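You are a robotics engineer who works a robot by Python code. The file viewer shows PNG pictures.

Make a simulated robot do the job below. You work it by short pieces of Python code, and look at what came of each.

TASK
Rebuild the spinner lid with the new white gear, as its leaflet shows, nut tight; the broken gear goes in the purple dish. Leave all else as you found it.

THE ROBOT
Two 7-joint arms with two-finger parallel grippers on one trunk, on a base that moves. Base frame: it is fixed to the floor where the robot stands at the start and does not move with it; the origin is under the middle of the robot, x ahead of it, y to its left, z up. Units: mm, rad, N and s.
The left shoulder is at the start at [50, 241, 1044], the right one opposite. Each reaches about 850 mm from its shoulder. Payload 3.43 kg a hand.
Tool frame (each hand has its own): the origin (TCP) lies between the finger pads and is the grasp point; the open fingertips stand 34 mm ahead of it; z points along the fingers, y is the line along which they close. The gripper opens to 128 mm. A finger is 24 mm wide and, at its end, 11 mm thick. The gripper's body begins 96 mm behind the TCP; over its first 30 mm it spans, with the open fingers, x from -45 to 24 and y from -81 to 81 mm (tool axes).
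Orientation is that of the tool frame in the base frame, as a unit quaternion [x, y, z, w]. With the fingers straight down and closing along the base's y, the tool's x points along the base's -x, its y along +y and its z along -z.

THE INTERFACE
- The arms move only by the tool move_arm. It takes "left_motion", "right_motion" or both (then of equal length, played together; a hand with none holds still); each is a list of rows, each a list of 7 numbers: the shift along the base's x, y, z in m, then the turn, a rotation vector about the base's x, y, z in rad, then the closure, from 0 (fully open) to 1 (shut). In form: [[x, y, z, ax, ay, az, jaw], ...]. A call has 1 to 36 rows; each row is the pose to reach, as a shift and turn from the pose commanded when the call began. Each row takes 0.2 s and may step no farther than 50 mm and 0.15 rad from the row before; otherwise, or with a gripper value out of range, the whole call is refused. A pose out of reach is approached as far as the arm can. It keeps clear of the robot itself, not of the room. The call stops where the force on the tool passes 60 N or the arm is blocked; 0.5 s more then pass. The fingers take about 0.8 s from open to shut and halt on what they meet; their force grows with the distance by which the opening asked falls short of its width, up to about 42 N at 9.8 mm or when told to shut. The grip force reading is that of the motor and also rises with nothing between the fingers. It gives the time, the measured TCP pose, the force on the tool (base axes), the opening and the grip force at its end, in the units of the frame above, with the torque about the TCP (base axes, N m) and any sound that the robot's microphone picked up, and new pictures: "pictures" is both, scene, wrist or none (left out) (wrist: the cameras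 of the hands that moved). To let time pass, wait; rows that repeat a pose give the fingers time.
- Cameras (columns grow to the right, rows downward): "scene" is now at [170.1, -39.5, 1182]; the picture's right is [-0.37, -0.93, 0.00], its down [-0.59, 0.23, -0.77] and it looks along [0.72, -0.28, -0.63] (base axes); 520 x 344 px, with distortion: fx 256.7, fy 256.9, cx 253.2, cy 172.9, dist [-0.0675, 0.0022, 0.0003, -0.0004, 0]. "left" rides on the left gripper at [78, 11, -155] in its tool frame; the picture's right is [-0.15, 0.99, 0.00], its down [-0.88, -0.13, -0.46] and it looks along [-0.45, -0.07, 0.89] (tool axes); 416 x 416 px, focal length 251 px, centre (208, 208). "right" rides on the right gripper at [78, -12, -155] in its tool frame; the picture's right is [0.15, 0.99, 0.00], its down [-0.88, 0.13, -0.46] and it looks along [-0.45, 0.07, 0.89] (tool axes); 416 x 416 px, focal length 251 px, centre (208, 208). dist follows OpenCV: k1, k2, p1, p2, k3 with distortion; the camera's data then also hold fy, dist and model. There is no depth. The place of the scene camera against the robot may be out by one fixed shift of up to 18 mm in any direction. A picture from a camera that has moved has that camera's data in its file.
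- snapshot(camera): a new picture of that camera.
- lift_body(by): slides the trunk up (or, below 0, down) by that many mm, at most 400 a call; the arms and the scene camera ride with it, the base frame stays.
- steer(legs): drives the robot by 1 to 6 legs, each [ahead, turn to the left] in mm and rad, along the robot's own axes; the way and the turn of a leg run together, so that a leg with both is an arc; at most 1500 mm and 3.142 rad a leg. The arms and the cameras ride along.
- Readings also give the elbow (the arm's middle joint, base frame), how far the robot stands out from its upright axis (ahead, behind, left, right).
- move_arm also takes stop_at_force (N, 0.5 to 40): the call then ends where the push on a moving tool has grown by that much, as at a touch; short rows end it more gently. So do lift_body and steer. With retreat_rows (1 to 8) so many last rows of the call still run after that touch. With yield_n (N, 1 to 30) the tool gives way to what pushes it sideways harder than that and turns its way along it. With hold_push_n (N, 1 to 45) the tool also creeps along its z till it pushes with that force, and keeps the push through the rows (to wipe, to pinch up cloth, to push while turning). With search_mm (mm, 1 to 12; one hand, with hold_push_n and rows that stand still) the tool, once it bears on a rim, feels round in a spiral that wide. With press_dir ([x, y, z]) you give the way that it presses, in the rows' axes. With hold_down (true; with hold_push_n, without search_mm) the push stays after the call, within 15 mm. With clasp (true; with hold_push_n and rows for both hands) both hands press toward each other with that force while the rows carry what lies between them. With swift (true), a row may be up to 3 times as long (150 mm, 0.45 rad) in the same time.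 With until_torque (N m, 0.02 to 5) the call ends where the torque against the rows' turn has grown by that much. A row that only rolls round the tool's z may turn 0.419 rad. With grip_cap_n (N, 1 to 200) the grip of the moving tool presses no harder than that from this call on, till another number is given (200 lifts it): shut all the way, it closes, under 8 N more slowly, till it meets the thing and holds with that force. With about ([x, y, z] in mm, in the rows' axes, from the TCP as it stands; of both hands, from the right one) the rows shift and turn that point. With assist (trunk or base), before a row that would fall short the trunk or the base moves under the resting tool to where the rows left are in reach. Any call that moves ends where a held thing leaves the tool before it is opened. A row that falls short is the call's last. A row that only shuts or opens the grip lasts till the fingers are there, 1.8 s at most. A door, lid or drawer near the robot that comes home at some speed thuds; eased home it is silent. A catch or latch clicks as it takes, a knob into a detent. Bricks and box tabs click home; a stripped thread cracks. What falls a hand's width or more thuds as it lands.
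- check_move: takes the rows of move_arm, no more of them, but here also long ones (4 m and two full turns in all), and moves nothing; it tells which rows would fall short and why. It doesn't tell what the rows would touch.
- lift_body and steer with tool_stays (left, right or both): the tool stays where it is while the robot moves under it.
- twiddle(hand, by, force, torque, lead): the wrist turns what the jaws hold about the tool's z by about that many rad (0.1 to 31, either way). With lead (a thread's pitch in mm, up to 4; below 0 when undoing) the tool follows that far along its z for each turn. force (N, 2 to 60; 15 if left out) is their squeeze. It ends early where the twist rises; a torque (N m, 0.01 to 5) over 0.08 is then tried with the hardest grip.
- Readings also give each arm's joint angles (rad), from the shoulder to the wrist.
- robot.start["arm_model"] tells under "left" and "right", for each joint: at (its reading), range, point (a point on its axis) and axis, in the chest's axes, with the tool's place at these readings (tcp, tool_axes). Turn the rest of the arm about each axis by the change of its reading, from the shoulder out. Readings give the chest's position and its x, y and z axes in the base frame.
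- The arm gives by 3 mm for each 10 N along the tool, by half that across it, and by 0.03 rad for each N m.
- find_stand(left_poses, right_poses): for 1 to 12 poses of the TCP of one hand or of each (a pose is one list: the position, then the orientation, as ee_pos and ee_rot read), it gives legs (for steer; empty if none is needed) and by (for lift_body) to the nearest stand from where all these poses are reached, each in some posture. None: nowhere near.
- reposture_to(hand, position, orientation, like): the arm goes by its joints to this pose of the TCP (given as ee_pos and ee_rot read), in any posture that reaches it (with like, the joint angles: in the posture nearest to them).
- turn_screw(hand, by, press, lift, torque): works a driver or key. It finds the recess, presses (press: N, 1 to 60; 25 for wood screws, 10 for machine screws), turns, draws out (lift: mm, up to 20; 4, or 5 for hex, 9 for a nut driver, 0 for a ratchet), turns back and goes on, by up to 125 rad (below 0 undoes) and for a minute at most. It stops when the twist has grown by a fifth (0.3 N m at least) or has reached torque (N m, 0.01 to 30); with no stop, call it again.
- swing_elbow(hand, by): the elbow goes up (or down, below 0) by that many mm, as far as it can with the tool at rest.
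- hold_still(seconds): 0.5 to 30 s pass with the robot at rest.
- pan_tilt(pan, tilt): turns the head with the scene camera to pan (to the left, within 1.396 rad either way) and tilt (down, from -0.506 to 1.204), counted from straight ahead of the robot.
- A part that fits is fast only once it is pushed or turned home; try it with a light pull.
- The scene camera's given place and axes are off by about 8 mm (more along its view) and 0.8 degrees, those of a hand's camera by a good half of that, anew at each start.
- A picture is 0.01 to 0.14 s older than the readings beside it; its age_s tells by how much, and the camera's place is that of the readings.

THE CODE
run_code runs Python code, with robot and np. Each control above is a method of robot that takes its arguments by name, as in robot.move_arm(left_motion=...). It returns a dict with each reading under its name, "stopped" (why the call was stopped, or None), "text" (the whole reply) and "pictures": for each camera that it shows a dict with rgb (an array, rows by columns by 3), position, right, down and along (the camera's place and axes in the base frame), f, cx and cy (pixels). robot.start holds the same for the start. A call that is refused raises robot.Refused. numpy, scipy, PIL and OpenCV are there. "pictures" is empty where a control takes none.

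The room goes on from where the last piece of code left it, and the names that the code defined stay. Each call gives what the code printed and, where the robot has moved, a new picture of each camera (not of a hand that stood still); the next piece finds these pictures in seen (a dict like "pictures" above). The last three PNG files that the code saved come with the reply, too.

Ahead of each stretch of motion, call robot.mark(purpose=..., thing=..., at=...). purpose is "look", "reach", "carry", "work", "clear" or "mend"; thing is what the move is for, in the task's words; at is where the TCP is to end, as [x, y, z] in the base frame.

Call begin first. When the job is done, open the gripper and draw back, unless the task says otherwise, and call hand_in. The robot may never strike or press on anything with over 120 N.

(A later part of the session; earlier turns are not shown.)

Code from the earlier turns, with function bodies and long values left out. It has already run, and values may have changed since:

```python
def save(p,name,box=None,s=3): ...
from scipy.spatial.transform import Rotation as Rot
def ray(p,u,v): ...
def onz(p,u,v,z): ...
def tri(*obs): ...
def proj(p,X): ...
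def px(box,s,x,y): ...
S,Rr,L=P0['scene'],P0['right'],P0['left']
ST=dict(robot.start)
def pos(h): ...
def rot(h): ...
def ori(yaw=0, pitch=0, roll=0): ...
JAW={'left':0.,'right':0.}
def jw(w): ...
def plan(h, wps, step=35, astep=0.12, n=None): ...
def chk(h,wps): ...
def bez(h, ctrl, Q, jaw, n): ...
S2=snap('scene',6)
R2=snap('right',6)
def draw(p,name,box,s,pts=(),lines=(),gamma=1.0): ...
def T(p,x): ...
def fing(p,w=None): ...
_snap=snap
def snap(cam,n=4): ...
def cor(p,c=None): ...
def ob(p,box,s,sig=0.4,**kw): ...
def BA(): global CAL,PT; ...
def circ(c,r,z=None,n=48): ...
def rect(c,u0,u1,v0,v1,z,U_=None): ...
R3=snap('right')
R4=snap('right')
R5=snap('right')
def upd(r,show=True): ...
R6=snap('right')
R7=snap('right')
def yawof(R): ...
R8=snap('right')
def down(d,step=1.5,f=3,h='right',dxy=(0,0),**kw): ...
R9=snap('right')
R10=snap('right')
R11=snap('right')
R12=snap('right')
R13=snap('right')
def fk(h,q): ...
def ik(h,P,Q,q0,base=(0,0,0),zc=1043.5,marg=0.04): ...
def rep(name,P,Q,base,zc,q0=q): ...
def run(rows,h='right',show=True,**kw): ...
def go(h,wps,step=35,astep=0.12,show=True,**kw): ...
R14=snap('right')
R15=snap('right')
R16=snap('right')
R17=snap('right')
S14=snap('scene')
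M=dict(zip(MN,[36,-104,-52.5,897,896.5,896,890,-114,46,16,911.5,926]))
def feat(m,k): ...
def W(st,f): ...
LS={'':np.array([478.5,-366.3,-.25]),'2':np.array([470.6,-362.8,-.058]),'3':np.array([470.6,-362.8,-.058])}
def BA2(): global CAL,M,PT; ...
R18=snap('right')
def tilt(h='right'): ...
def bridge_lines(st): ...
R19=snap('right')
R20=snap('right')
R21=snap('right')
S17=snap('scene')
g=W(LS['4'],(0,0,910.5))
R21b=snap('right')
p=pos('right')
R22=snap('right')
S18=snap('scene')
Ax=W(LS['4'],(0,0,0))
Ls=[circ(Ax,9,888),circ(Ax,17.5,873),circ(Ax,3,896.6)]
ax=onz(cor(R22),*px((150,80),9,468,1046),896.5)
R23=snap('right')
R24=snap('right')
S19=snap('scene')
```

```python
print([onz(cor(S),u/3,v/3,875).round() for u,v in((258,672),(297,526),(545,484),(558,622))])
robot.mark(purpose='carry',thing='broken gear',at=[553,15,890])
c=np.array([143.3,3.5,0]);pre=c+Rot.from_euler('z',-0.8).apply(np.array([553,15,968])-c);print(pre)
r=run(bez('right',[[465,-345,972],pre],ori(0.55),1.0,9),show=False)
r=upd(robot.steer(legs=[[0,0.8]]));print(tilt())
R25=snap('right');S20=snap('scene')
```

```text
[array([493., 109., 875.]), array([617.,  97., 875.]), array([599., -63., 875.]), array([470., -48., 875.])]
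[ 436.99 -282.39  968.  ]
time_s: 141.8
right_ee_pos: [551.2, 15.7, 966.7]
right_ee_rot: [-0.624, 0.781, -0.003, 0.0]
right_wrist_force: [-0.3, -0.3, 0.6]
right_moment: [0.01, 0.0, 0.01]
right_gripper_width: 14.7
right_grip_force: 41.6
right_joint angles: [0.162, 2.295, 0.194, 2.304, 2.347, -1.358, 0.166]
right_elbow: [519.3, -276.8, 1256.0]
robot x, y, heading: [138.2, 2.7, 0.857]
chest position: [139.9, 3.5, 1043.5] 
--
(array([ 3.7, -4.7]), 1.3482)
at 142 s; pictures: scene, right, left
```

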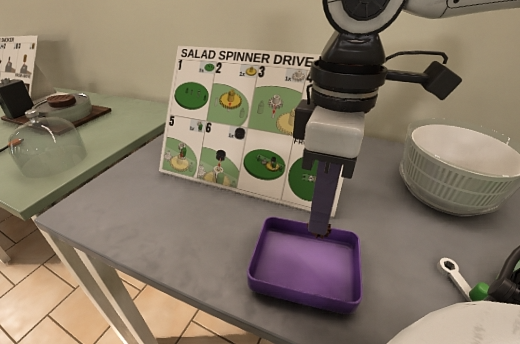

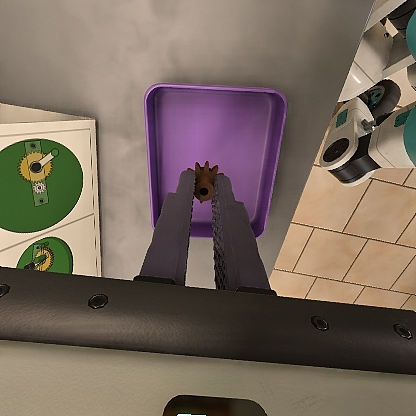

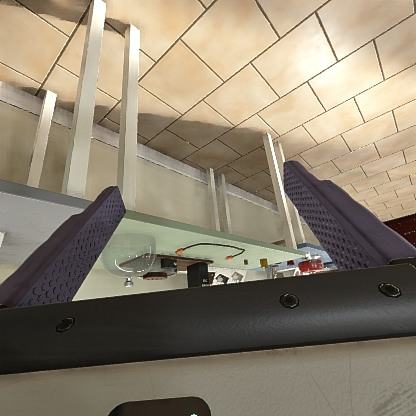

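```python
r=go('right',[([552,17,915],None,None,28),([552,17,897],None,None)],show=False)
r=down(16,1.8)
R26=snap('right');save(R25['rgb'][100:280,0:110],'a.png',s=6)
print(onz(cor(S19),113,170,847),onz(cor(S14),113,169.5,847))
save(S19,'b.png',(93,150,133,190),16)
```

```text
time_s: 144.7
right_ee_pos: [555.3, 18.9, 889.3]
right_ee_rot: [-0.624, 0.782, -0.003, -0.001]
right_wrist_force: [-0.2, -0.2, 0.8]
right_moment: [0.04, 0.01, -0.02]
right_gripper_width: 14.7
right_grip_force: 41.5
right_joint angles: [0.003, 2.26, 0.099, 2.424, 2.126, -1.133, 0.271]
right_elbow: [547.3, -258.5, 1243.3]
right joints allow a turn about the tool's z of: [2.967, -3.491]
robot x, y, heading: [138.2, 2.7, 0.857]
chest position: [139.9, 3.5, 1043.5]
stopped in row 7 (right hand): the force on the tool changed by as much as was asked; the commanded pose now lies on the row's line, as far along as the tool got 
--
[916.19 -95.14 847.  ] [917.78 -95.76 847.  ]
at 145 s; pictures: scene, right, a.png, b.png
```

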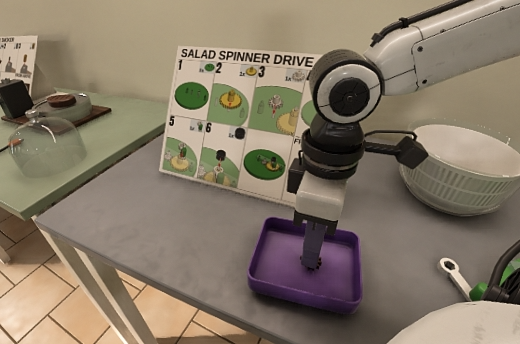

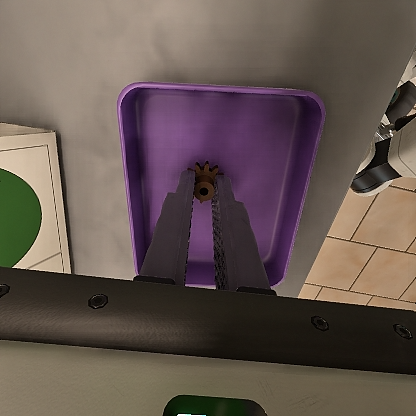

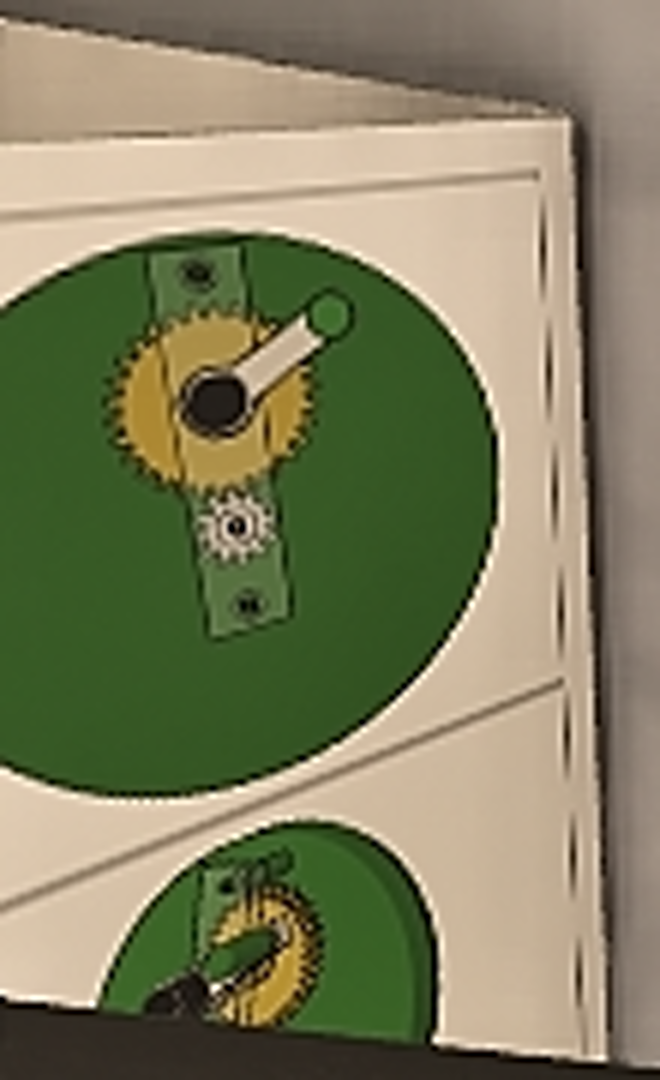

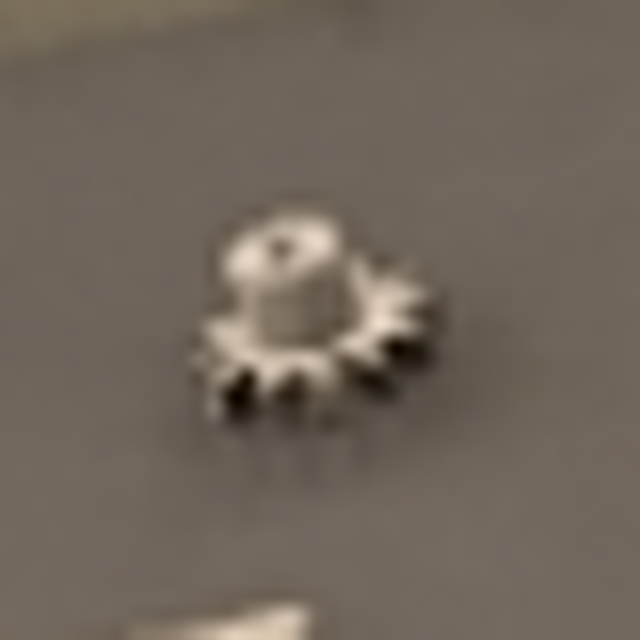

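```python
Dd=np.array([.972,-.236,0]);Ss=np.array([.236,.972,0]);O=np.array([668.6,-31.7,0])
def ds(P): P=np.array(P)-O;return np.array([P@Dd,P@Ss,P[2]])
def xyz(d,s,z): return O+Dd*d+Ss*s+[0,0,z]
print('corner from hand',ds(onz(cor(R25),*px((0,100),6,572,115),841)))
nn=Dd-np.array([0,0,0.53])
for p,uv in ((S14,(61,75)),(S2,px((170,90),7,1442,80))):
    o,d=ray(cor(p),*uv);print('top',ds(o+d*((xyz(-8,0,839)-o)@nn)/(d@nn)))
WG=onz(cor(S19),*px((93,150),16,280,248),862.5);print(WG,ds(WG))
wps=[([555,17,925],None,None),([565,-30,985],None,None),(xyz(-30,-85,1012),None,None),(xyz(50,-100,1018),None,None),(xyz(180,-98,1018),None,None),(xyz(235,-75,990),None,None),(xyz(252,-35,935),ori(1.35),None)]
rows=plan('right',wps,38);print(len(rows),robot.check_move(right_motion=rows)['text'])
print(robot.check_move(right_motion=plan('right',wps+[([WG[0],WG[1],915],None,None),([WG[0],WG[1],884],None,None)],38))['text'])
qq=np.array(ST['right_joint angles']);base=ST['robot x, y, heading']
edge=np.array([xyz(-8+0.53*h,0,839+h) for h in np.linspace(0,268,30)])
def clear(el,wr):
    P=el+np.linspace(0,1,40)[:,None]*(wr-el);return np.linalg.norm(P[:,None]-edge[None],axis=2).min()
for P in [w[0] for w in wps]+[[WG[0],WG[1],885]]:
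    qq,e,el=ik('right',P,ori(1.35),qq,base);print(ds(P),e,qq,el,clear(el,np.array(P)+[0,0,236]).round())
B=np.array([790,-295,0]);draw(cor(S19),'a.png',(0,60,280,290),4,lines=[circ(B,118,975),circ(B,65,839),edge])
```

```text
corner from hand [ -4.35   1.19 841.  ]
top [ 133.44   -2.19 1105.88]
top [ 134.34   -3.22 1107.56]
[916.67 -92.85 862.5 ] [255.55  -0.9  862.5 ]
18 every row is in reach
every row is in reach
[-121.91   20.53  925.  ] 0.0 [ 0.09  2.26  0.14  2.36  2.23 -1.25  0.2 ] [ 533.98 -271.32 1243.77] 251.0
[-101.1  -22.8  985. ] 0.0 [ 0.42  2.31 -0.04  2.29  2.37 -1.46 -0.01] [ 483.51 -318.76 1240.86] 262.0
[ -30.01  -85.04 1012.  ] 0.0 [ 0.69  2.3  -0.35  2.11  2.28 -1.65 -0.3 ] [ 457.23 -357.69 1210.58] 232.0
[  50.02 -100.05 1018.  ] 0.0 [ 0.61  2.23 -0.4   1.84  2.16 -1.7  -0.51] [ 483.12 -349.51 1203.88] 197.0
[ 180.09  -98.05 1018.  ] 0.0 [ 0.14  2.13 -0.21  1.27  2.11 -1.7  -0.86] [ 550.8  -293.56 1205.98] 183.0
[235.11 -75.04 990.  ] 0.0 [-0.26  2.12 -0.02  0.97  2.18 -1.63 -1.01] [ 592.34 -244.5  1195.62] 162.0
[252.12 -35.02 935.  ] 0.0 [-0.53  2.17  0.01  0.9   2.34 -1.48 -1.03] [ 615.84 -205.62 1183.92] 111.0
[255.55  -0.9  885.  ] 0.0 [-0.73  2.21  0.04  0.88  2.45 -1.36 -1.02] [ 631.54 -175.68 1168.46] 68.0
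at 145 s; pictures: scene, a.png
```

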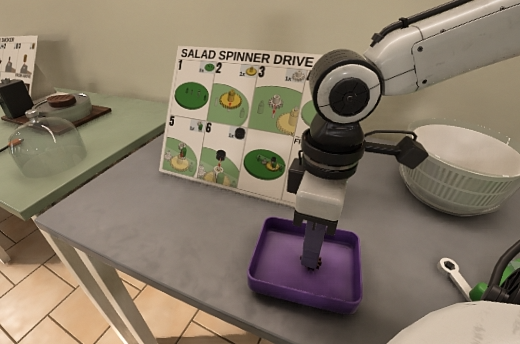

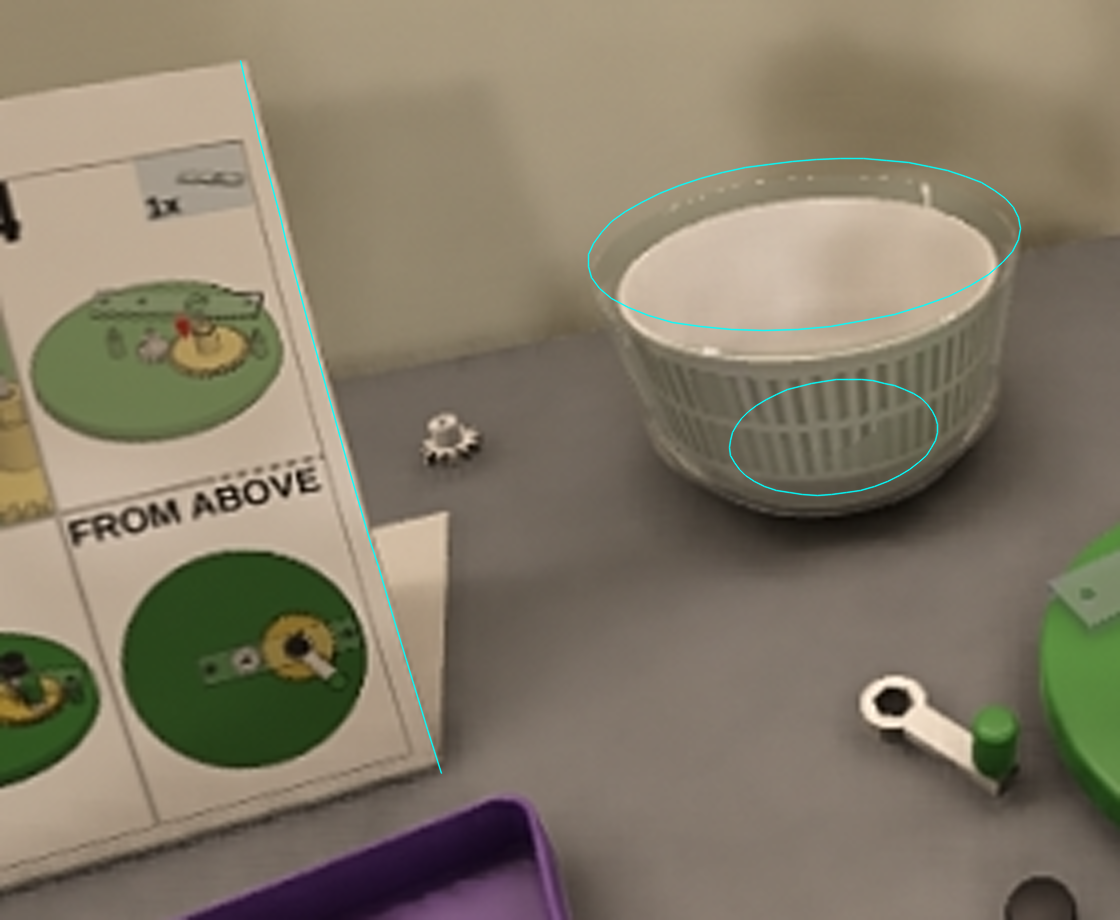

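```python
robot.mark(purpose='clear',thing='broken gear',at=[555,17,925])
r=go('right',[(None,None,jw(36))],show=False)
robot.mark(purpose='reach',thing='white gear',at=xyz(252,-35,935).tolist())
r=go('right',wps,step=38);print(tilt())
R27=snap('right');S21=snap('scene')
draw(cor(R27),'a.png',(150,150,270,260),9,pts=[WG]);save(S21,'b.png',(260,0,480,200),5)
```

```text
time_s: 149.5
right_ee_pos: [902.9, -125.3, 935.3]
right_ee_rot: [-0.623, 0.782, 0.001, -0.001]
right_wrist_force: [0.0, -0.3, 0.9]
right_moment: [-0.03, 0.0, -0.02]
right_gripper_width: 35.5
right_grip_force: 0.1
right_joint angles: [-0.51, 2.063, 0.204, 0.939, 2.122, -1.555, -0.951]
right_elbow: [619.1, -226.7, 1168.1]
right joints allow a turn about the tool's z of: [4.189, -2.094]
robot x, y, heading: [138.2, 2.7, 0.857]
chest position: [139.8, 3.4, 1043.3] 
--
(array([-2.8,  0.3]), 1.3454)
at 149 s; pictures: scene, right, a.png, b.png
```

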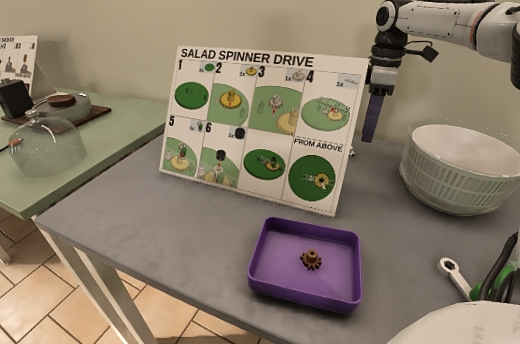

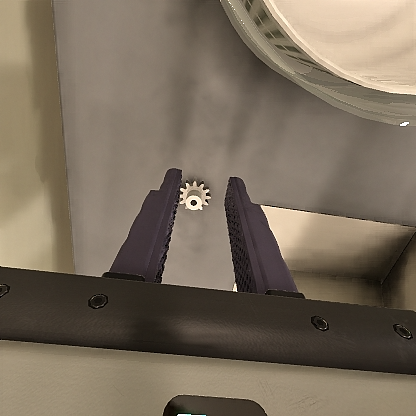

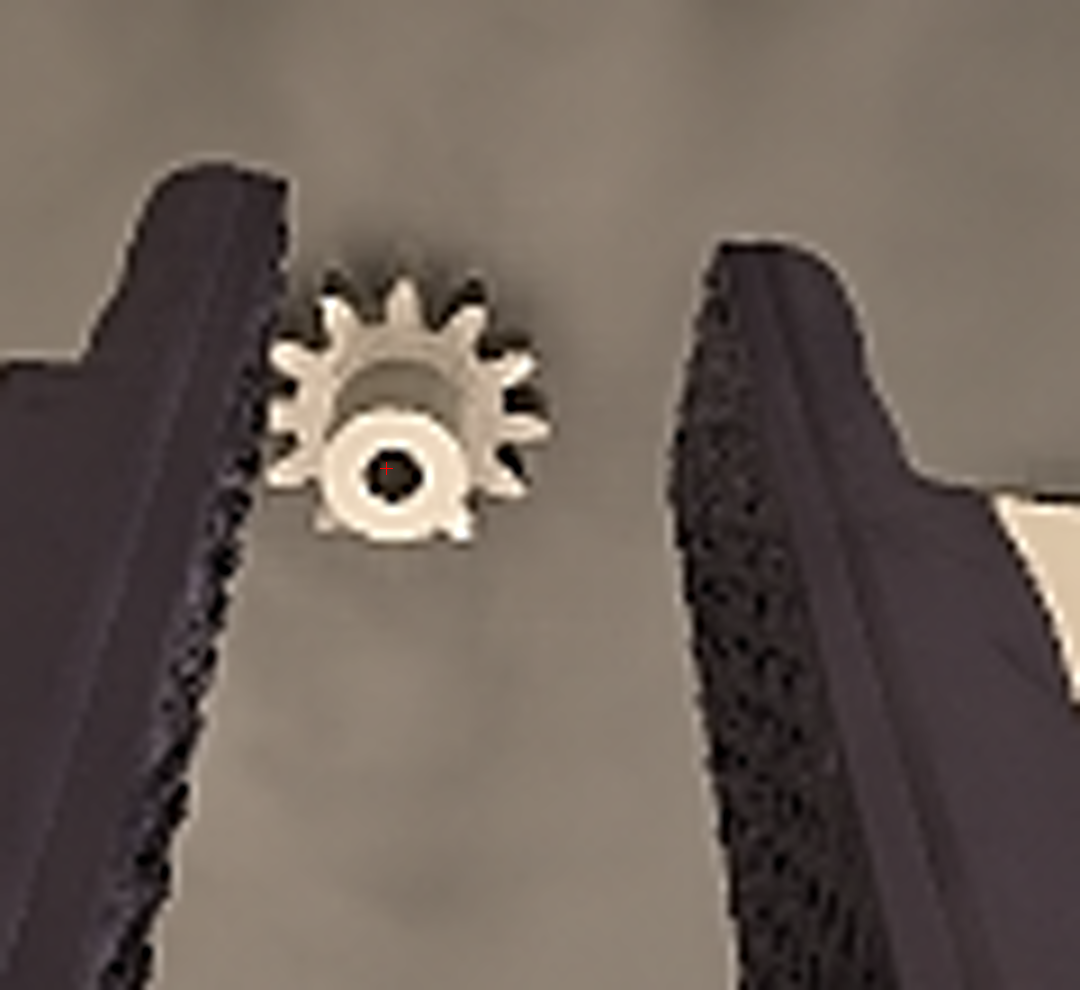

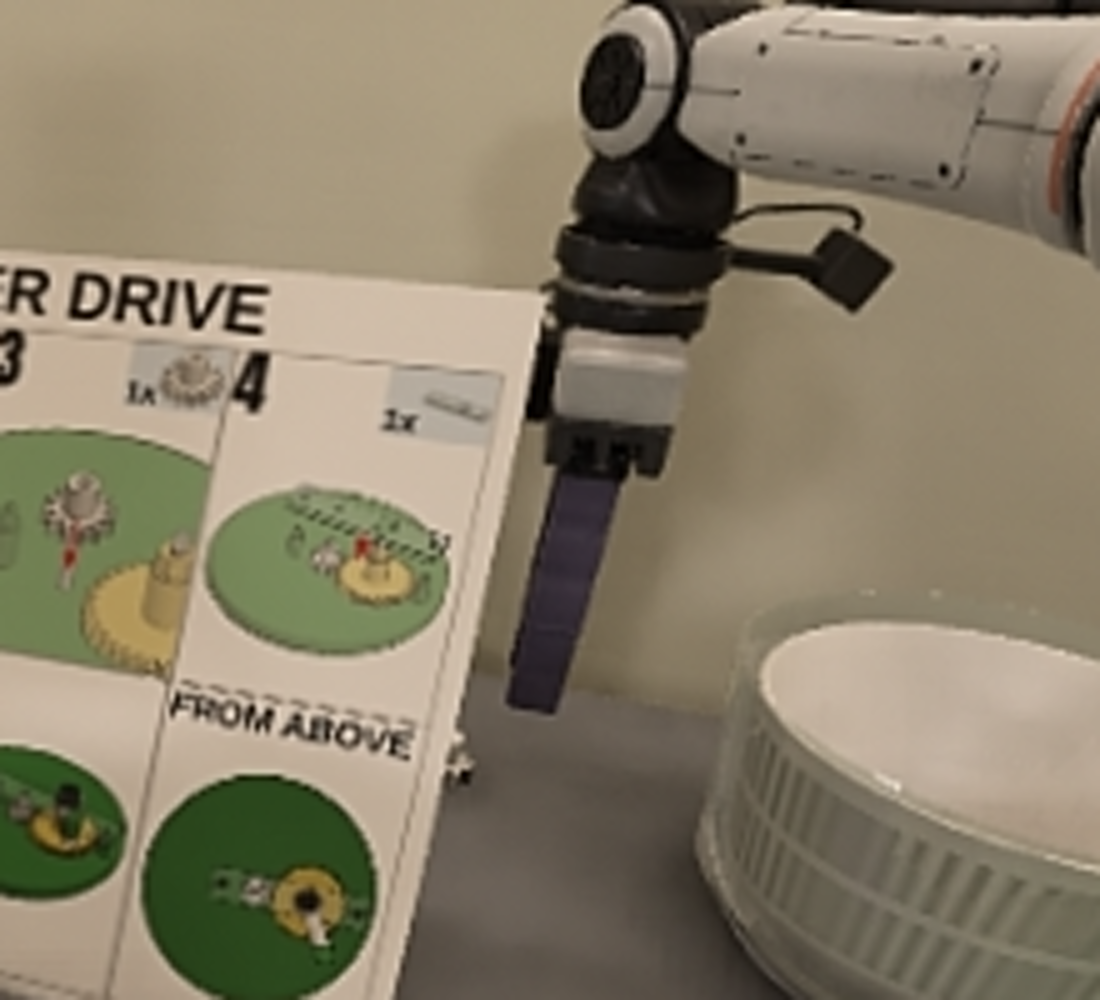

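```python
def phase(p,uvs,z,n,c=None):
    P=np.array([onz(p,*uv,z)[:2] for uv in uvs])
    if c is None:
        s=np.linalg.lstsq(np.c_[2*P,np.ones(len(P))],(P**2).sum(1),rcond=None)[0];c=s[:2]
    d=P-c[:2];a=np.arctan2(d[:,1],d[:,0]);return c,np.linalg.norm(d,axis=1).mean(),np.angle(np.exp(1j*n*a).mean())/n
c27=cor(R27)
WG=onz(c27,*px((150,150),9,394,475),861.7)
cw,rw,pw=phase(c27,[px((150,150),9,*v) for v in((404,279),(479,305),(536,358),(550,429),(523,497),(470,542),(320,533),(265,486),(270,348),(326,296))],847.3,12)
cb,rb,pb=phase(cor(R21),[px((260,160),12,*v) for v in((408,310),(553,297),(668,350),(722,452),(700,575),(385,755),(278,712),(212,622),(215,505),(283,388))],872.6,12)
print(WG,cw,rw,pw,'brown',cb,rb,pb)
P12=2*np.pi/12
yw=1.5086+(pw-pb);yw=yw-P12*np.round((yw-1.35)/P12);print('yaw',yw)
def armclear(q,base):
    _,_,pts=fk('right',q);Rb=Rot.from_euler('z',base[2]);pts=Rb.apply(pts)+[base[0],base[1],1043.5]
    return clear(pts[4]+(pts[4]-pts[5])*0.45,pts[5])
qq,e,el=ik('right',[WG[0],WG[1],885],ori(yw),np.array(ST['right_joint angles']),base);print(qq,el,armclear(qq,base))
```

```text
[915.96 -91.57 861.7 ] [916.03 -91.28] 17.739084473439437 -0.12857303734304978 brown [ 470.57 -361.66] 17.0840087587763 -0.06421394944228165
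yaw 1.4442409120992319
[-0.76  2.11  0.28  0.88  2.22 -1.43 -1.04] [ 634.8  -194.23 1149.71] 76.90674373589326
at 149 s; pictures: none, as the robot has not moved
```

```python
g=np.array([WG[0],WG[1],885.3])
robot.mark(purpose='reach',thing='white gear',at=g.tolist())
r=run(bez('right',[g+[0,0,30],g],ori(yw),jw(34),7));print(tilt(),pos('right')-g)
R28=snap('right');S22=snap('scene')
draw(cor(R28),'a.png',(150,130,270,230),9,pts=[WG],lines=[circ(pos('right'),8,861.7)]);save(S22,'b.png',(260,0,480,200),4)
```

```text
time_s: 151.3
right_ee_pos: [916.1, -91.8, 884.3]
right_ee_rot: [-0.663, 0.749, 0.002, 0.002]
right_wrist_force: [0.1, -0.1, -0.7]
right_moment: [0.01, -0.01, -0.02]
right_gripper_width: 35.5
right_grip_force: 0.0
right_joint angles: [-0.733, 2.086, 0.298, 0.909, 2.182, -1.438, -1.028]
right_elbow: [633.8, -202.6, 1149.9]
right joints allow a turn about the tool's z of: [4.189, -1.92]
robot x, y, heading: [138.2, 2.6, 0.857]
chest position: [139.9, 3.4, 1043.3] 
--
(array([0.3, 5.6]), 1.4491) [ 0.14 -0.23 -1.  ]
at 151 s; pictures: scene, right, a.png, b.png
```

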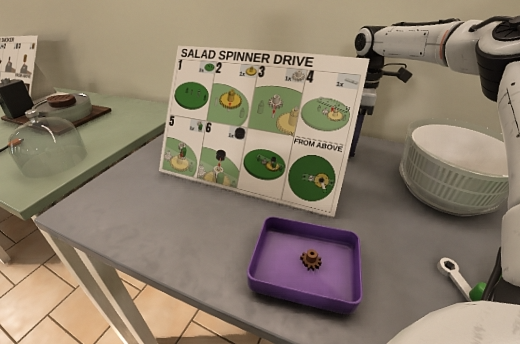

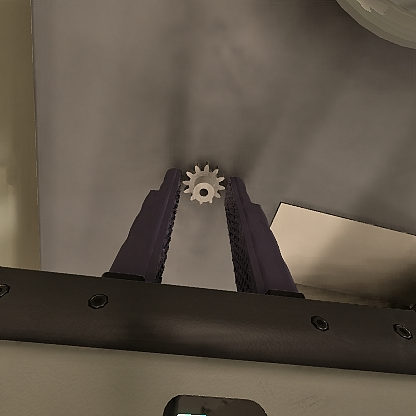

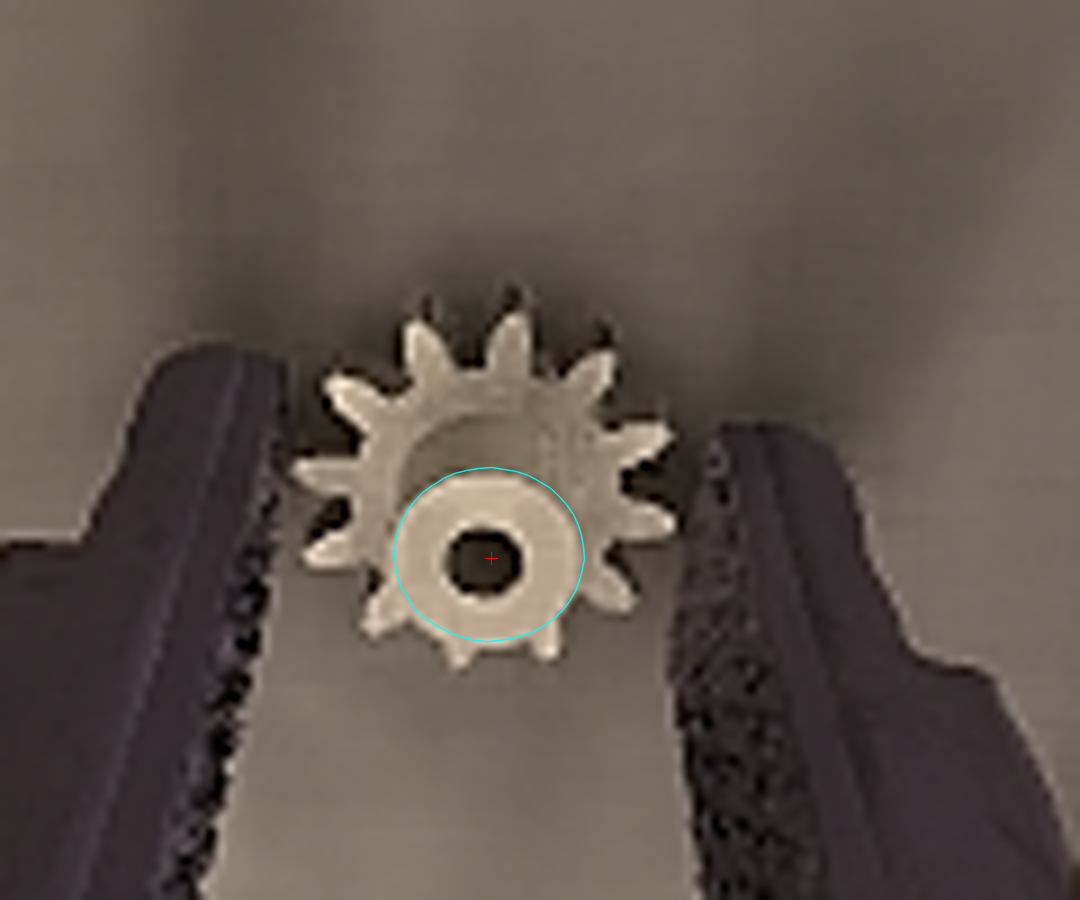

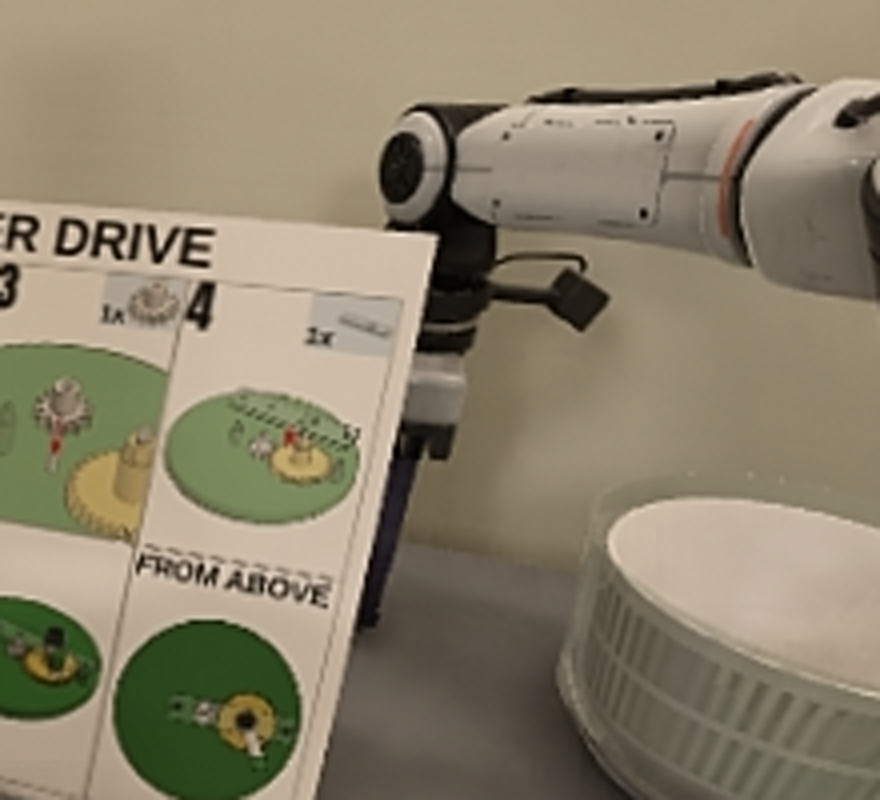

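```python
robot.mark(purpose='carry',thing='white gear',at=[471.5,-361.8,910])
r=run([[0,0,0,-0.002,0,0,1.0]]);print(tilt())
R29=snap('right');WG_GRIP=(pos('right'),rot('right'))
assert 13<ST['right_gripper_width']<17
p=pos('right')
r=go('right',[(p+[0,-2,18],None,None),(xyz(252,-35,945),None,None),(xyz(235,-72,1005),None,None),(xyz(180,-98,1032),None,None),(xyz(70,-100,1032),ori(1.55),None),(xyz(-15,-80,1015),ori(1.9),None),([612,5,975],ori(2.3086),None)],step=38,astep=0.14)
R30=snap('right');draw(cor(R30),'a.png',(150,80,270,220),7)
```

```text
time_s: 152.0
right_ee_pos: [916.2, -91.7, 884.1]
right_ee_rot: [-0.662, 0.749, -0.001, 0.0]
right_wrist_force: [0.9, -0.6, 0.4]
right_moment: [-0.01, -0.04, -0.02]
right_gripper_width: 14.7
right_grip_force: 42.3
right_joint angles: [-0.735, 2.089, 0.297, 0.911, 2.178, -1.436, -1.025]
right_elbow: [636.2, -200.9, 1149.4]
right joints allow a turn about the tool's z of: [4.189, -1.92]
robot x, y, heading: [138.2, 2.7, 0.857]
chest position: [139.9, 3.5, 1043.3] 
--
(array([ 1.3, -1.5]), 1.4476)
time_s: 156.0
right_ee_pos: [611.3, 3.4, 975.6]
right_ee_rot: [0.916, -0.402, 0.0, -0.003]
right_wrist_force: [0.0, 0.5, -0.5]
right_moment: [0.0, 0.01, -0.03]
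right_gripper_width: 14.7
right_grip_force: 42.0
right_joint angles: [0.131, 2.075, 0.213, 2.147, 2.176, -1.567, -0.86]
right_elbow: [556.7, -295.0, 1199.6]
right joints allow a turn about the tool's z of: [4.189, -2.269]
robot x, y, heading: [138.2, 2.6, 0.857]
chest position: [140.9, 3.9, 1045.5] 
--
at 156 s; pictures: scene, right, a.png
```

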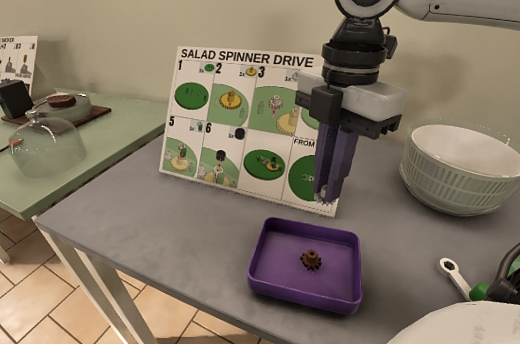

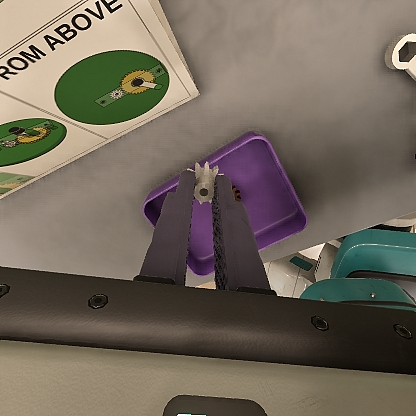

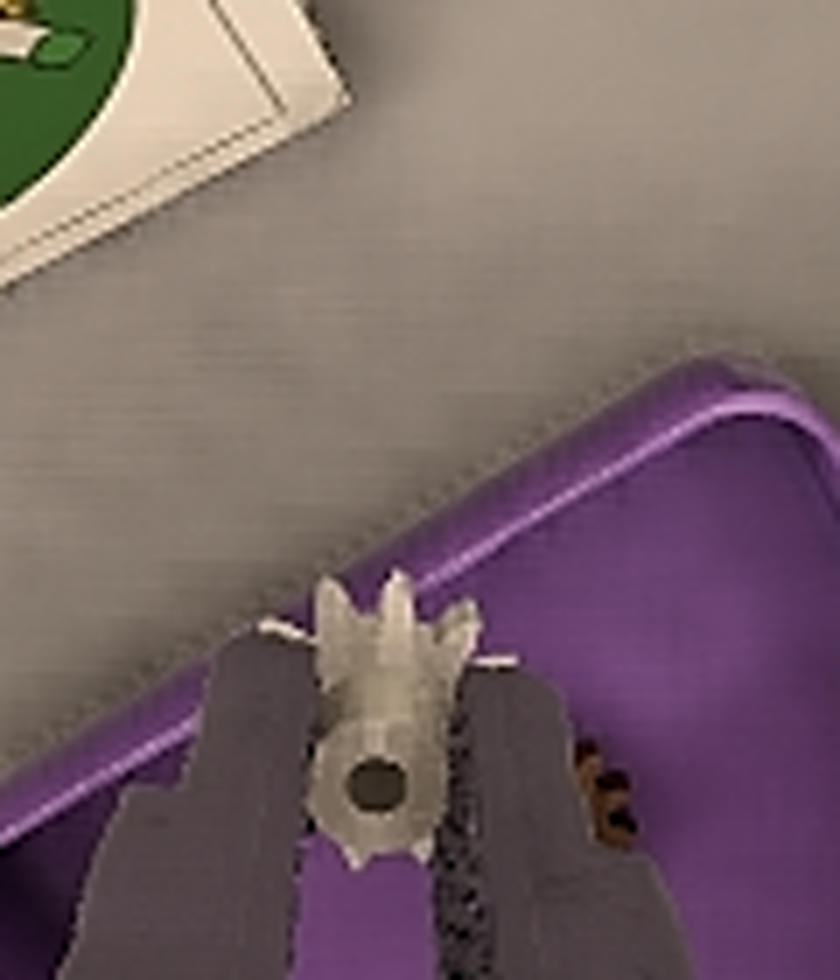

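```python
r=upd(robot.steer(legs=[[0,-0.8]]));print(tilt())
R31=snap('right');S23=snap('scene')
Pp=[W(LS['4'],feat(M,k)) for k in('pinL','pinR','axle','hub')]
draw(cor(R31),'a.png',(160,10,270,220),7,pts=Pp);draw(cor(S23),'b.png',(250,150,410,260),7,pts=Pp);draw(cor(R24),'c.png',(160,10,270,220),7,pts=Pp)
```

```text
time_s: 158.6
right_ee_pos: [469.7, -335.0, 975.6]
right_ee_rot: [-0.686, 0.727, -0.002, 0.002]
right_wrist_force: [-0.6, 0.5, 0.2]
right_moment: [0.0, 0.01, -0.04]
right_gripper_width: 14.7
right_grip_force: 41.6
right_joint angles: [0.129, 2.077, 0.215, 2.145, 2.176, -1.567, -0.86]
right_elbow: [217.7, -501.9, 1202.2]
robot x, y, heading: [141.1, 2.4, 0.058]
chest position: [140.9, 4.1, 1045.5] 
--
(array([ 5.7, -0.2]), 1.5128)
at 159 s; pictures: scene, right, left, a.png, b.png, c.png
```

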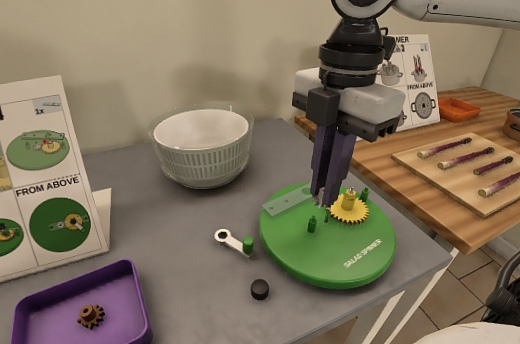

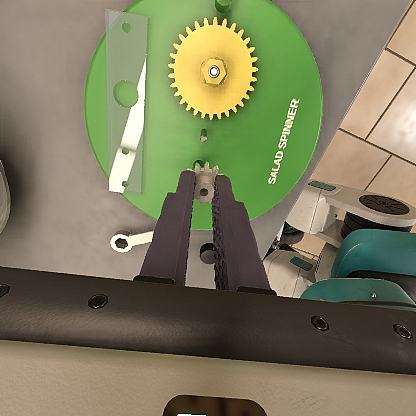

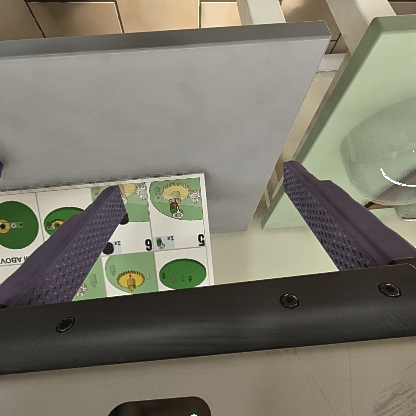

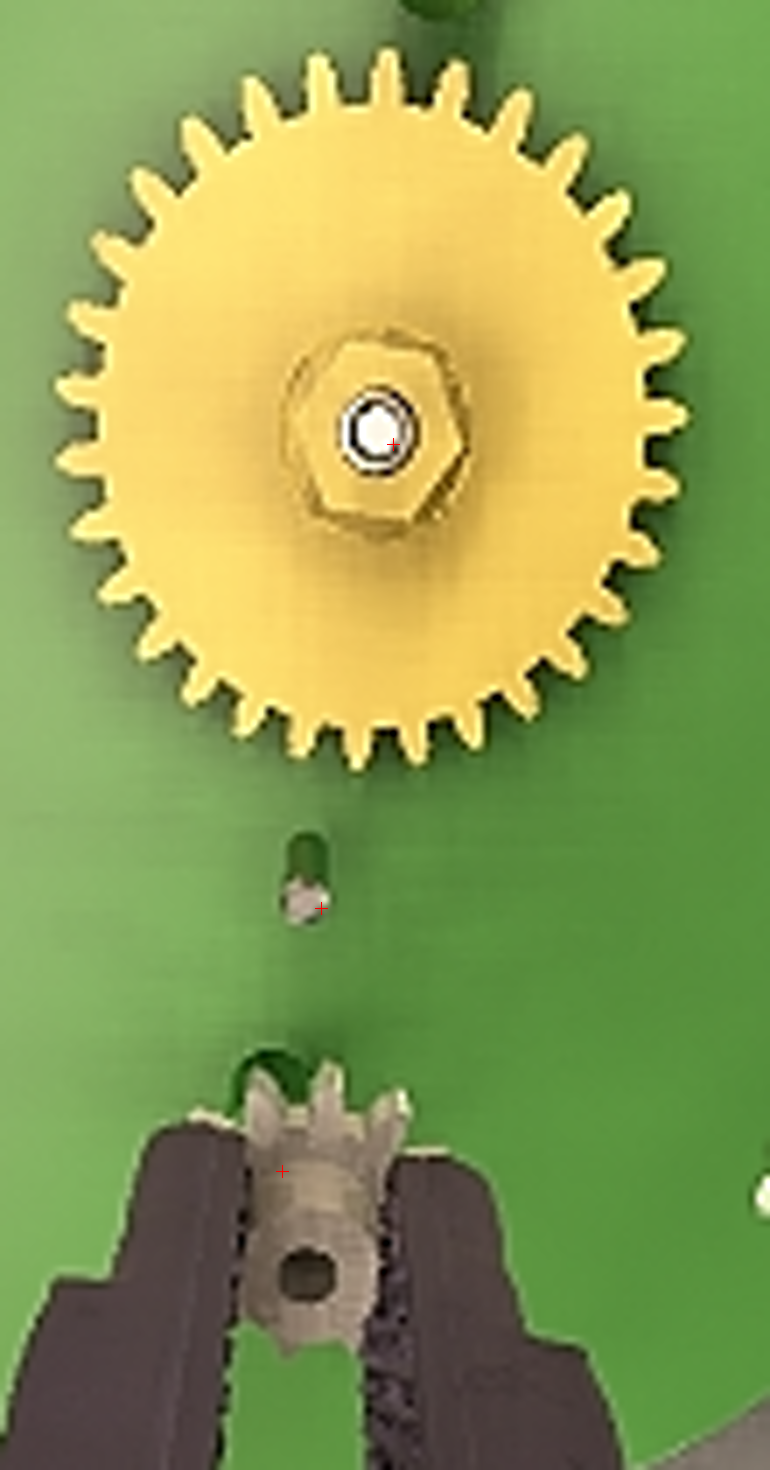

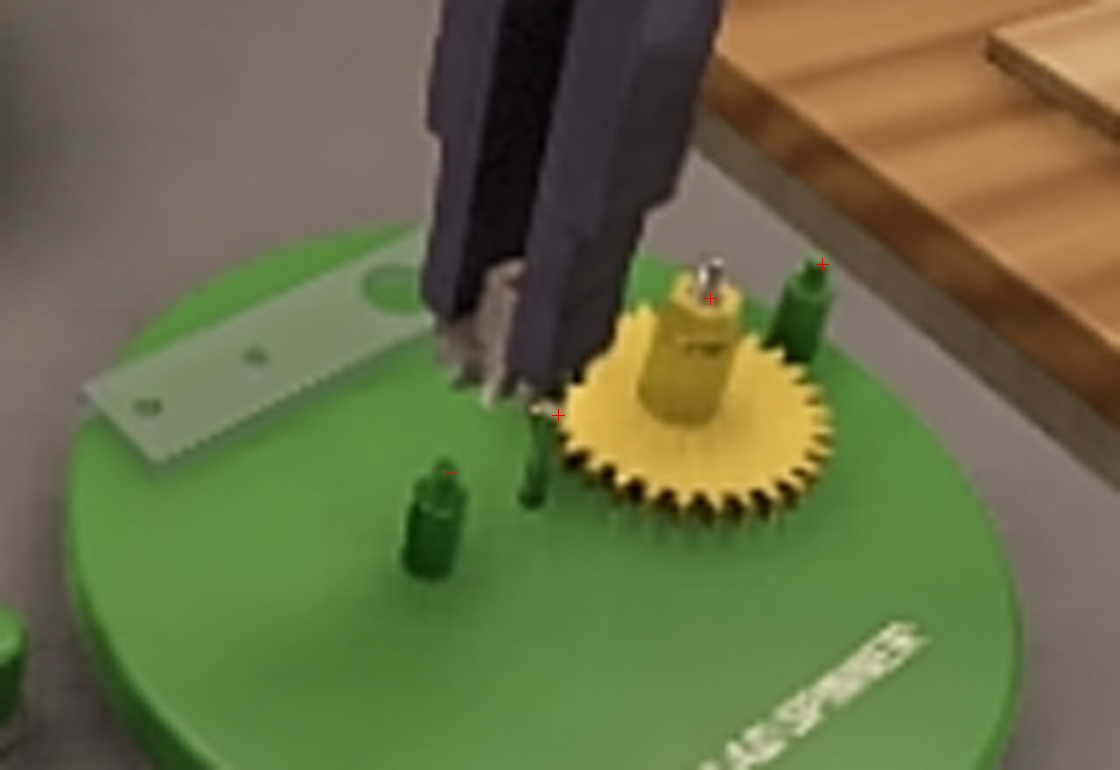

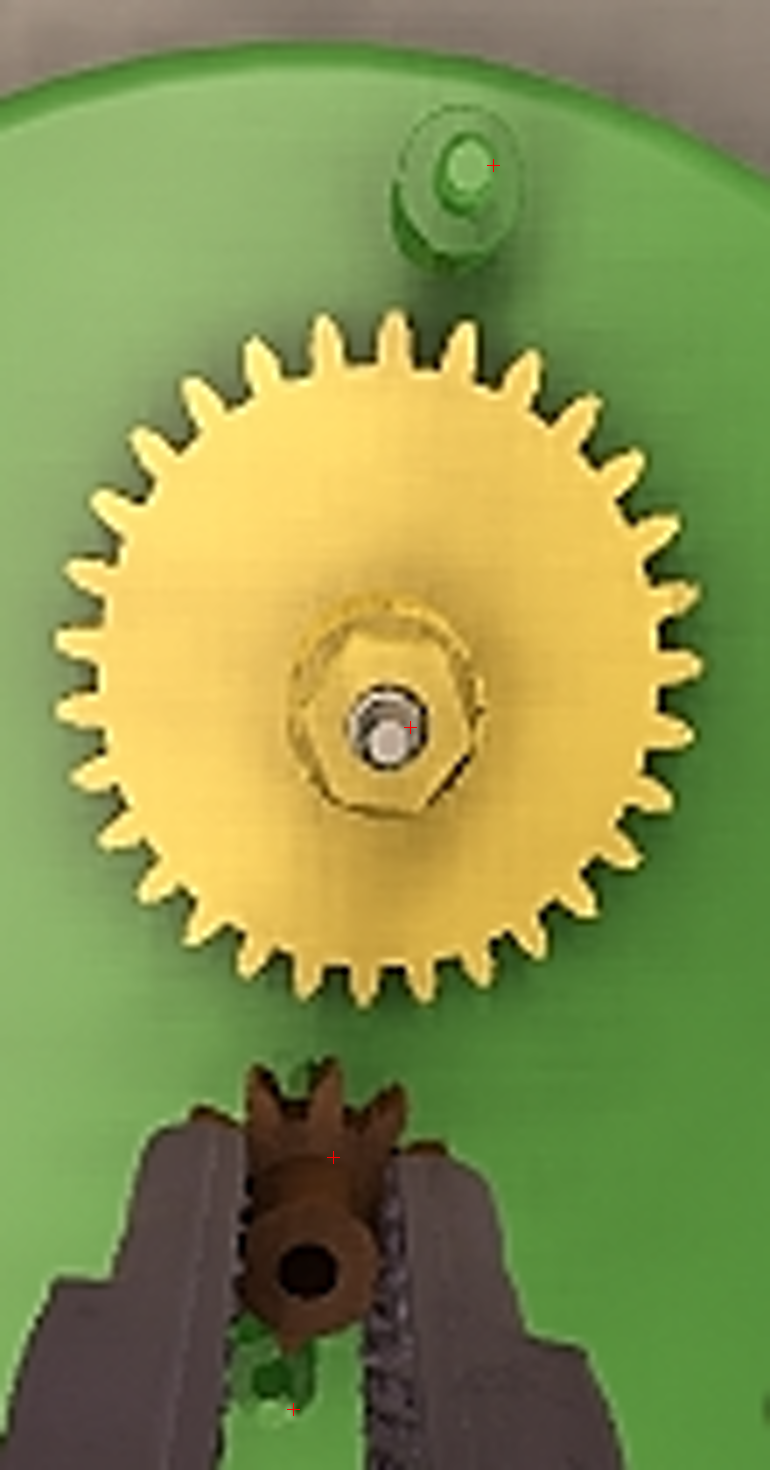

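```python
from scipy.ndimage import map_coordinates
def samp(p,P):
    uv=proj(p,P.reshape(-1,3));im=p.get('f32',p['rgb'].astype(np.float32))
    return np.stack([map_coordinates(im[...,k],[uv[:,1],uv[:,0]],order=1,mode='nearest') for k in range(3)],-1).reshape(*P.shape[:-1],3)
def ortho(p,c,z,half=25,s=20):
    # view from above: right = -y, up = +x
    t=(np.arange(2*half*s)+.5)/s-half;A_,B_=np.meshgrid(t,t)
    return samp(p,np.stack([c[0]-B_,c[1]-A_,np.full_like(A_,z)],-1))
def yellow(p,c0,z=872.6):
    c=np.array(c0[:2],float);a=np.linspace(0,2*np.pi,1080,endpoint=False);rr=np.arange(30,44,.1)
    for it in range(4):
        P=np.stack([c[0]+np.outer(np.cos(a),rr),c[1]+np.outer(np.sin(a),rr),np.full((len(a),len(rr)),z)],-1)
        I=samp(p,P);m=(I[...,0]>I[...,1])&(I[...,0]-I[...,2]>55)&(I[...,0]>135)
        R_=30+m.sum(1)*.1
        ph=np.angle((R_*np.exp(30j*a)).sum())/30
        A_=np.c_[np.ones_like(a),np.cos(a),np.sin(a),np.cos(30*(a-ph)),np.cos(60*(a-ph))];w=np.ones_like(a)
        for k in range(5):
            s=np.linalg.lstsq(A_*w[:,None],R_*w,rcond=None)[0];w=1/np.sqrt(1+((A_@s-R_)/.7)**2)
        c=c+s[1:3]
    return c,round(ph,4),round(s[0],2)
for n,p in (('22',R22),('23',R23),('24',R24),('31',R31)):
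    c,ph,rad=yellow(cor(p),[469,-415]);print(n,c,ph,rad,'tool axis-centre',T(p,[0,0,45])[:2]-c)
c31=cor(R31);ax=onz(c31,*px((160,10),7,303,902),896.5);cy=yellow(c31,[469,-415])[0];print('axle',ax,ax[:2]-cy)
print('axle22',onz(cor(R22),*px((150,80),9,468,1046),896.5)[:2]-yellow(cor(R22),[469,-415])[0],'axle23',onz(cor(R23),*px((150,80),7,374,818),896.5)[:2]-yellow(cor(R23),[469,-415])[0])
def intool(p,uv,zt):
    o,d=ray(cor(p),*uv);o=p['tR'].inv().apply(o-p['tp']);d=p['tR'].inv().apply(d);return o+d*(zt-o[2])/d[2]
print('bore white',intool(R31,px((160,10),7,307,1274),22.4),'brown',intool(R24,px((160,10),7,308,1271),24.4))
```

```text
22 [ 468.56 -415.34] -0.0505 37.12 tool axis-centre [ 1.28 53.6 ]
23 [ 469.11 -414.5 ] -0.0495 37.32 tool axis-centre [ 1.86 52.83]
24 [ 469.33 -414.44] -0.0516 37.12 tool axis-centre [ 2.24 52.67]
31 [ 468.74 -415.58] -0.0534 37.06 tool axis-centre [ 1.22 80.57]
axle [ 472.5  -361.99  896.5 ] [ 3.77 53.59]
axle22 [ 3.23 53.56] axle23 [ 3.5 53.9]
bore white [-0.01  0.9  22.4 ] brown [-0.86 -1.29 24.4 ]
at 159 s; pictures: none, as the robot has not moved
```

```python
ALL=[Rr,R2,R3,R4,R5,R6,R7,R8,R9,R10,R11,R12,R13,R14,R15,R16,R17,R18,R19,R20,R21,R21b,R22,R23,R24,R25,R26,R27,R28,R29,R30,R31]
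tt=np.array([p['tR'].inv().apply(p['position']-p['tp']) for p in ALL])
RR=Rot.concatenate([p['tR'].inv()*Rot.from_matrix(np.c_[p['right'],p['down'],p['along']]) for p in ALL]);Rm=RR.mean()
print(tt.mean(0),tt.std(0));print(np.c_[tt-tt.mean(0),(RR*Rm.inv()).as_rotvec()*1000])
r=robot.snapshot(camera='right');print(r['text'])
```

```text
[  77.71  -11.43 -154.53] [0.82 0.79 0.82]
[[ 0.97 -0.62  0.63  0.76  0.02 -2.35]
 [-0.29  0.15 -0.17  0.47  0.52  3.05]
 [-0.07 -0.32  0.73  0.16 -1.58 -1.07]
 [ 1.26 -1.2  -1.67 -3.65  1.97  1.04]
 [ 0.14  0.2  -0.98  1.09  0.51  0.73]
 [ 0.24  0.68 -1.13  0.74  1.27  0.28]
 [ 1.93 -0.89 -0.87 -2.09 -1.16 -0.15]
 [ 0.23 -0.27  0.25 -0.84 -0.6   0.34]
 [ 0.05  0.31  1.35 -0.89  0.5  -1.48]
 [-1.21  0.72  0.44 -0.46 -1.99  1.52]
 [ 0.29  0.98  0.89 -0.92 -2.09 -2.49]
 [-0.03  1.23  1.08  0.34  0.11  0.26]
 [ 0.37  0.2  -2.02 -0.73  0.12 -2.47]
 [ 0.09  0.79  0.73  0.24 -1.02 -2.25]
 [ 0.12  0.7   0.73  0.11 -0.99 -2.24]
 [-0.82 -0.23 -0.11  0.47  4.38  2.46]
 [-0.59 -0.15  0.01  0.64  3.23  2.42]
 [ 1.7  -0.42 -0.07 -3.11  0.46  3.23]
 [ 0.04 -0.64 -0.79  1.43 -1.79  0.29]
 [-0.06 -0.64  0.51  2.22  0.04 -0.71]
 [-0.91  0.12 -0.09  3.   -0.33  0.61]
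 [-0.91  0.12 -0.09  3.14 -0.37  0.47]
 [-0.37 -0.8  -0.09 -1.58 -0.12 -1.77]
 [-1.   -1.24 -0.22  1.32  0.55 -2.61]
 [-1.09 -1.23  0.98  0.98  0.12 -1.14]
 [-1.12 -0.96 -0.33 -0.28 -1.01 -0.05]
 [ 1.68  1.94  0.88  0.   -2.89 -1.46]
 [ 0.    0.22 -0.78  0.85 -0.33 -1.57]
 [ 0.38 -0.18 -1.02 -0.06 -1.16  1.84]
 [ 0.36  1.16 -0.25 -0.34  0.71  1.72]
 [-0.84 -0.7   1.01 -1.55  2.41  0.75]
 [-0.56  0.97  0.47 -1.46  0.49  2.8 ]]
taken
at 159 s; pictures: none, as the robot has not moved
```

```python
TM=tt.mean(0)
def fuse(p):
    if p.get('fused'): return p
    Rc=Rot.from_matrix(np.c_[p['right'],p['down'],p['along']])*Rm.inv();Rt=Rot.concatenate([Rc,p['tR']]).mean()
    tp=(p['tp']+p['position']-Rt.apply(TM))/2
    p['tp'],p['tR']=tp,Rt;p['position']=tp+Rt.apply(TM);p['right'],p['down'],p['along']=(Rt*Rm).as_matrix().T;p['fused']=True;return p
for p in ALL: fuse(p)
def snap(cam,n=4):
    p=_snap(cam,n);p['cam']=cam
    return fuse(p) if cam=='right' else p
for n,p in (('22',R22),('23',R23),('24',R24),('31',R31)):
    c,ph,rad=yellow(cor(p),[469,-415]);print(n,c,ph,rad,'tool axis-centre',T(p,[0,0,45])[:2]-c)
bw=intool(R31,px((160,10),7,307,1274),22.8);print('bore white',bw,'brown',intool(R24,px((160,10),7,308,1271),24.2),'axle in 23',intool(R23,px((150,80),7,374,818),14.7))
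ax=onz(cor(R31),*px((160,10),7,303,902),896.5);AXY=ax[:2]-yellow(cor(R31),[469,-415])[0];print(ax,AXY)
def rel(p,P,Q,jaw=None):
    return [float(x) for x in [*((np.array(P)-p['tp'])/1000),*(Q*p['tR'].inv()).as_rotvec(),JAW['right'] if jaw is None else jaw]]
Q=ori(1.5086);tg=np.array([ax[0],ax[1],946.5])-Q.apply([bw[0],bw[1],0])
e=np.array(rel(R31,tg,Q));e[3:5]*=0.6
rows=[[*(e[:2]*a),e[2]*b,*(e[3:6]*a),1.0] for a,b in((.35,.15),(.75,.4),(1,.75),(1,1))]
r=run([[float(x) for x in w] for w in rows]);print(tilt())
R32=snap('right');c,ph,_=yellow(cor(R32),[469,-415]);print('err',T(R32,[bw[0],bw[1],45])[:2]-c-AXY,ph)
S24=snap('scene');draw(cor(S24),'b.png',(290,170,380,250),10)
```

```text
22 [ 468.43 -415.52] -0.0513 37.1 tool axis-centre [ 1.69 53.95]
23 [ 468.37 -414.87] -0.0509 37.31 tool axis-centre [ 3.28 53.62]
24 [ 468.55 -414.85] -0.0521 37.2 tool axis-centre [ 3.71 53.58]
31 [ 469.41 -415.83] -0.052 37.09 tool axis-centre [ 0.04 81.11]
bore white [ 0.1  -0.06 22.8 ] brown [-0.15  0.07 24.2 ] axle in 23 [-0.21 -0.25 14.7 ]
[ 473.07 -362.19  896.5 ] [ 3.65 53.64]
time_s: 159.8
right_ee_pos: [470.9, -361.5, 944.3]
right_ee_rot: [-0.686, 0.727, -0.001, 0.001]
right_wrist_force: [1.0, -0.8, -0.2]
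right_moment: [-0.04, 0.04, -0.03]
right_gripper_width: 14.7
right_grip_force: 42.0
right_joint angles: [0.199, 1.969, 0.075, 2.149, 2.051, -1.581, -0.901]
right_elbow: [215.5, -518.7, 1168.5]
right joints allow a turn about the tool's z of: [4.189, -2.094]
robot x, y, heading: [141.1, 2.4, 0.056]
chest position: [140.9, 3.9, 1045.5] 
--
(array([ 2.8, -0.1]), 1.5128)
err [ 0.09 -0.34] -0.0501
at 160 s; pictures: scene, right, b.png
```

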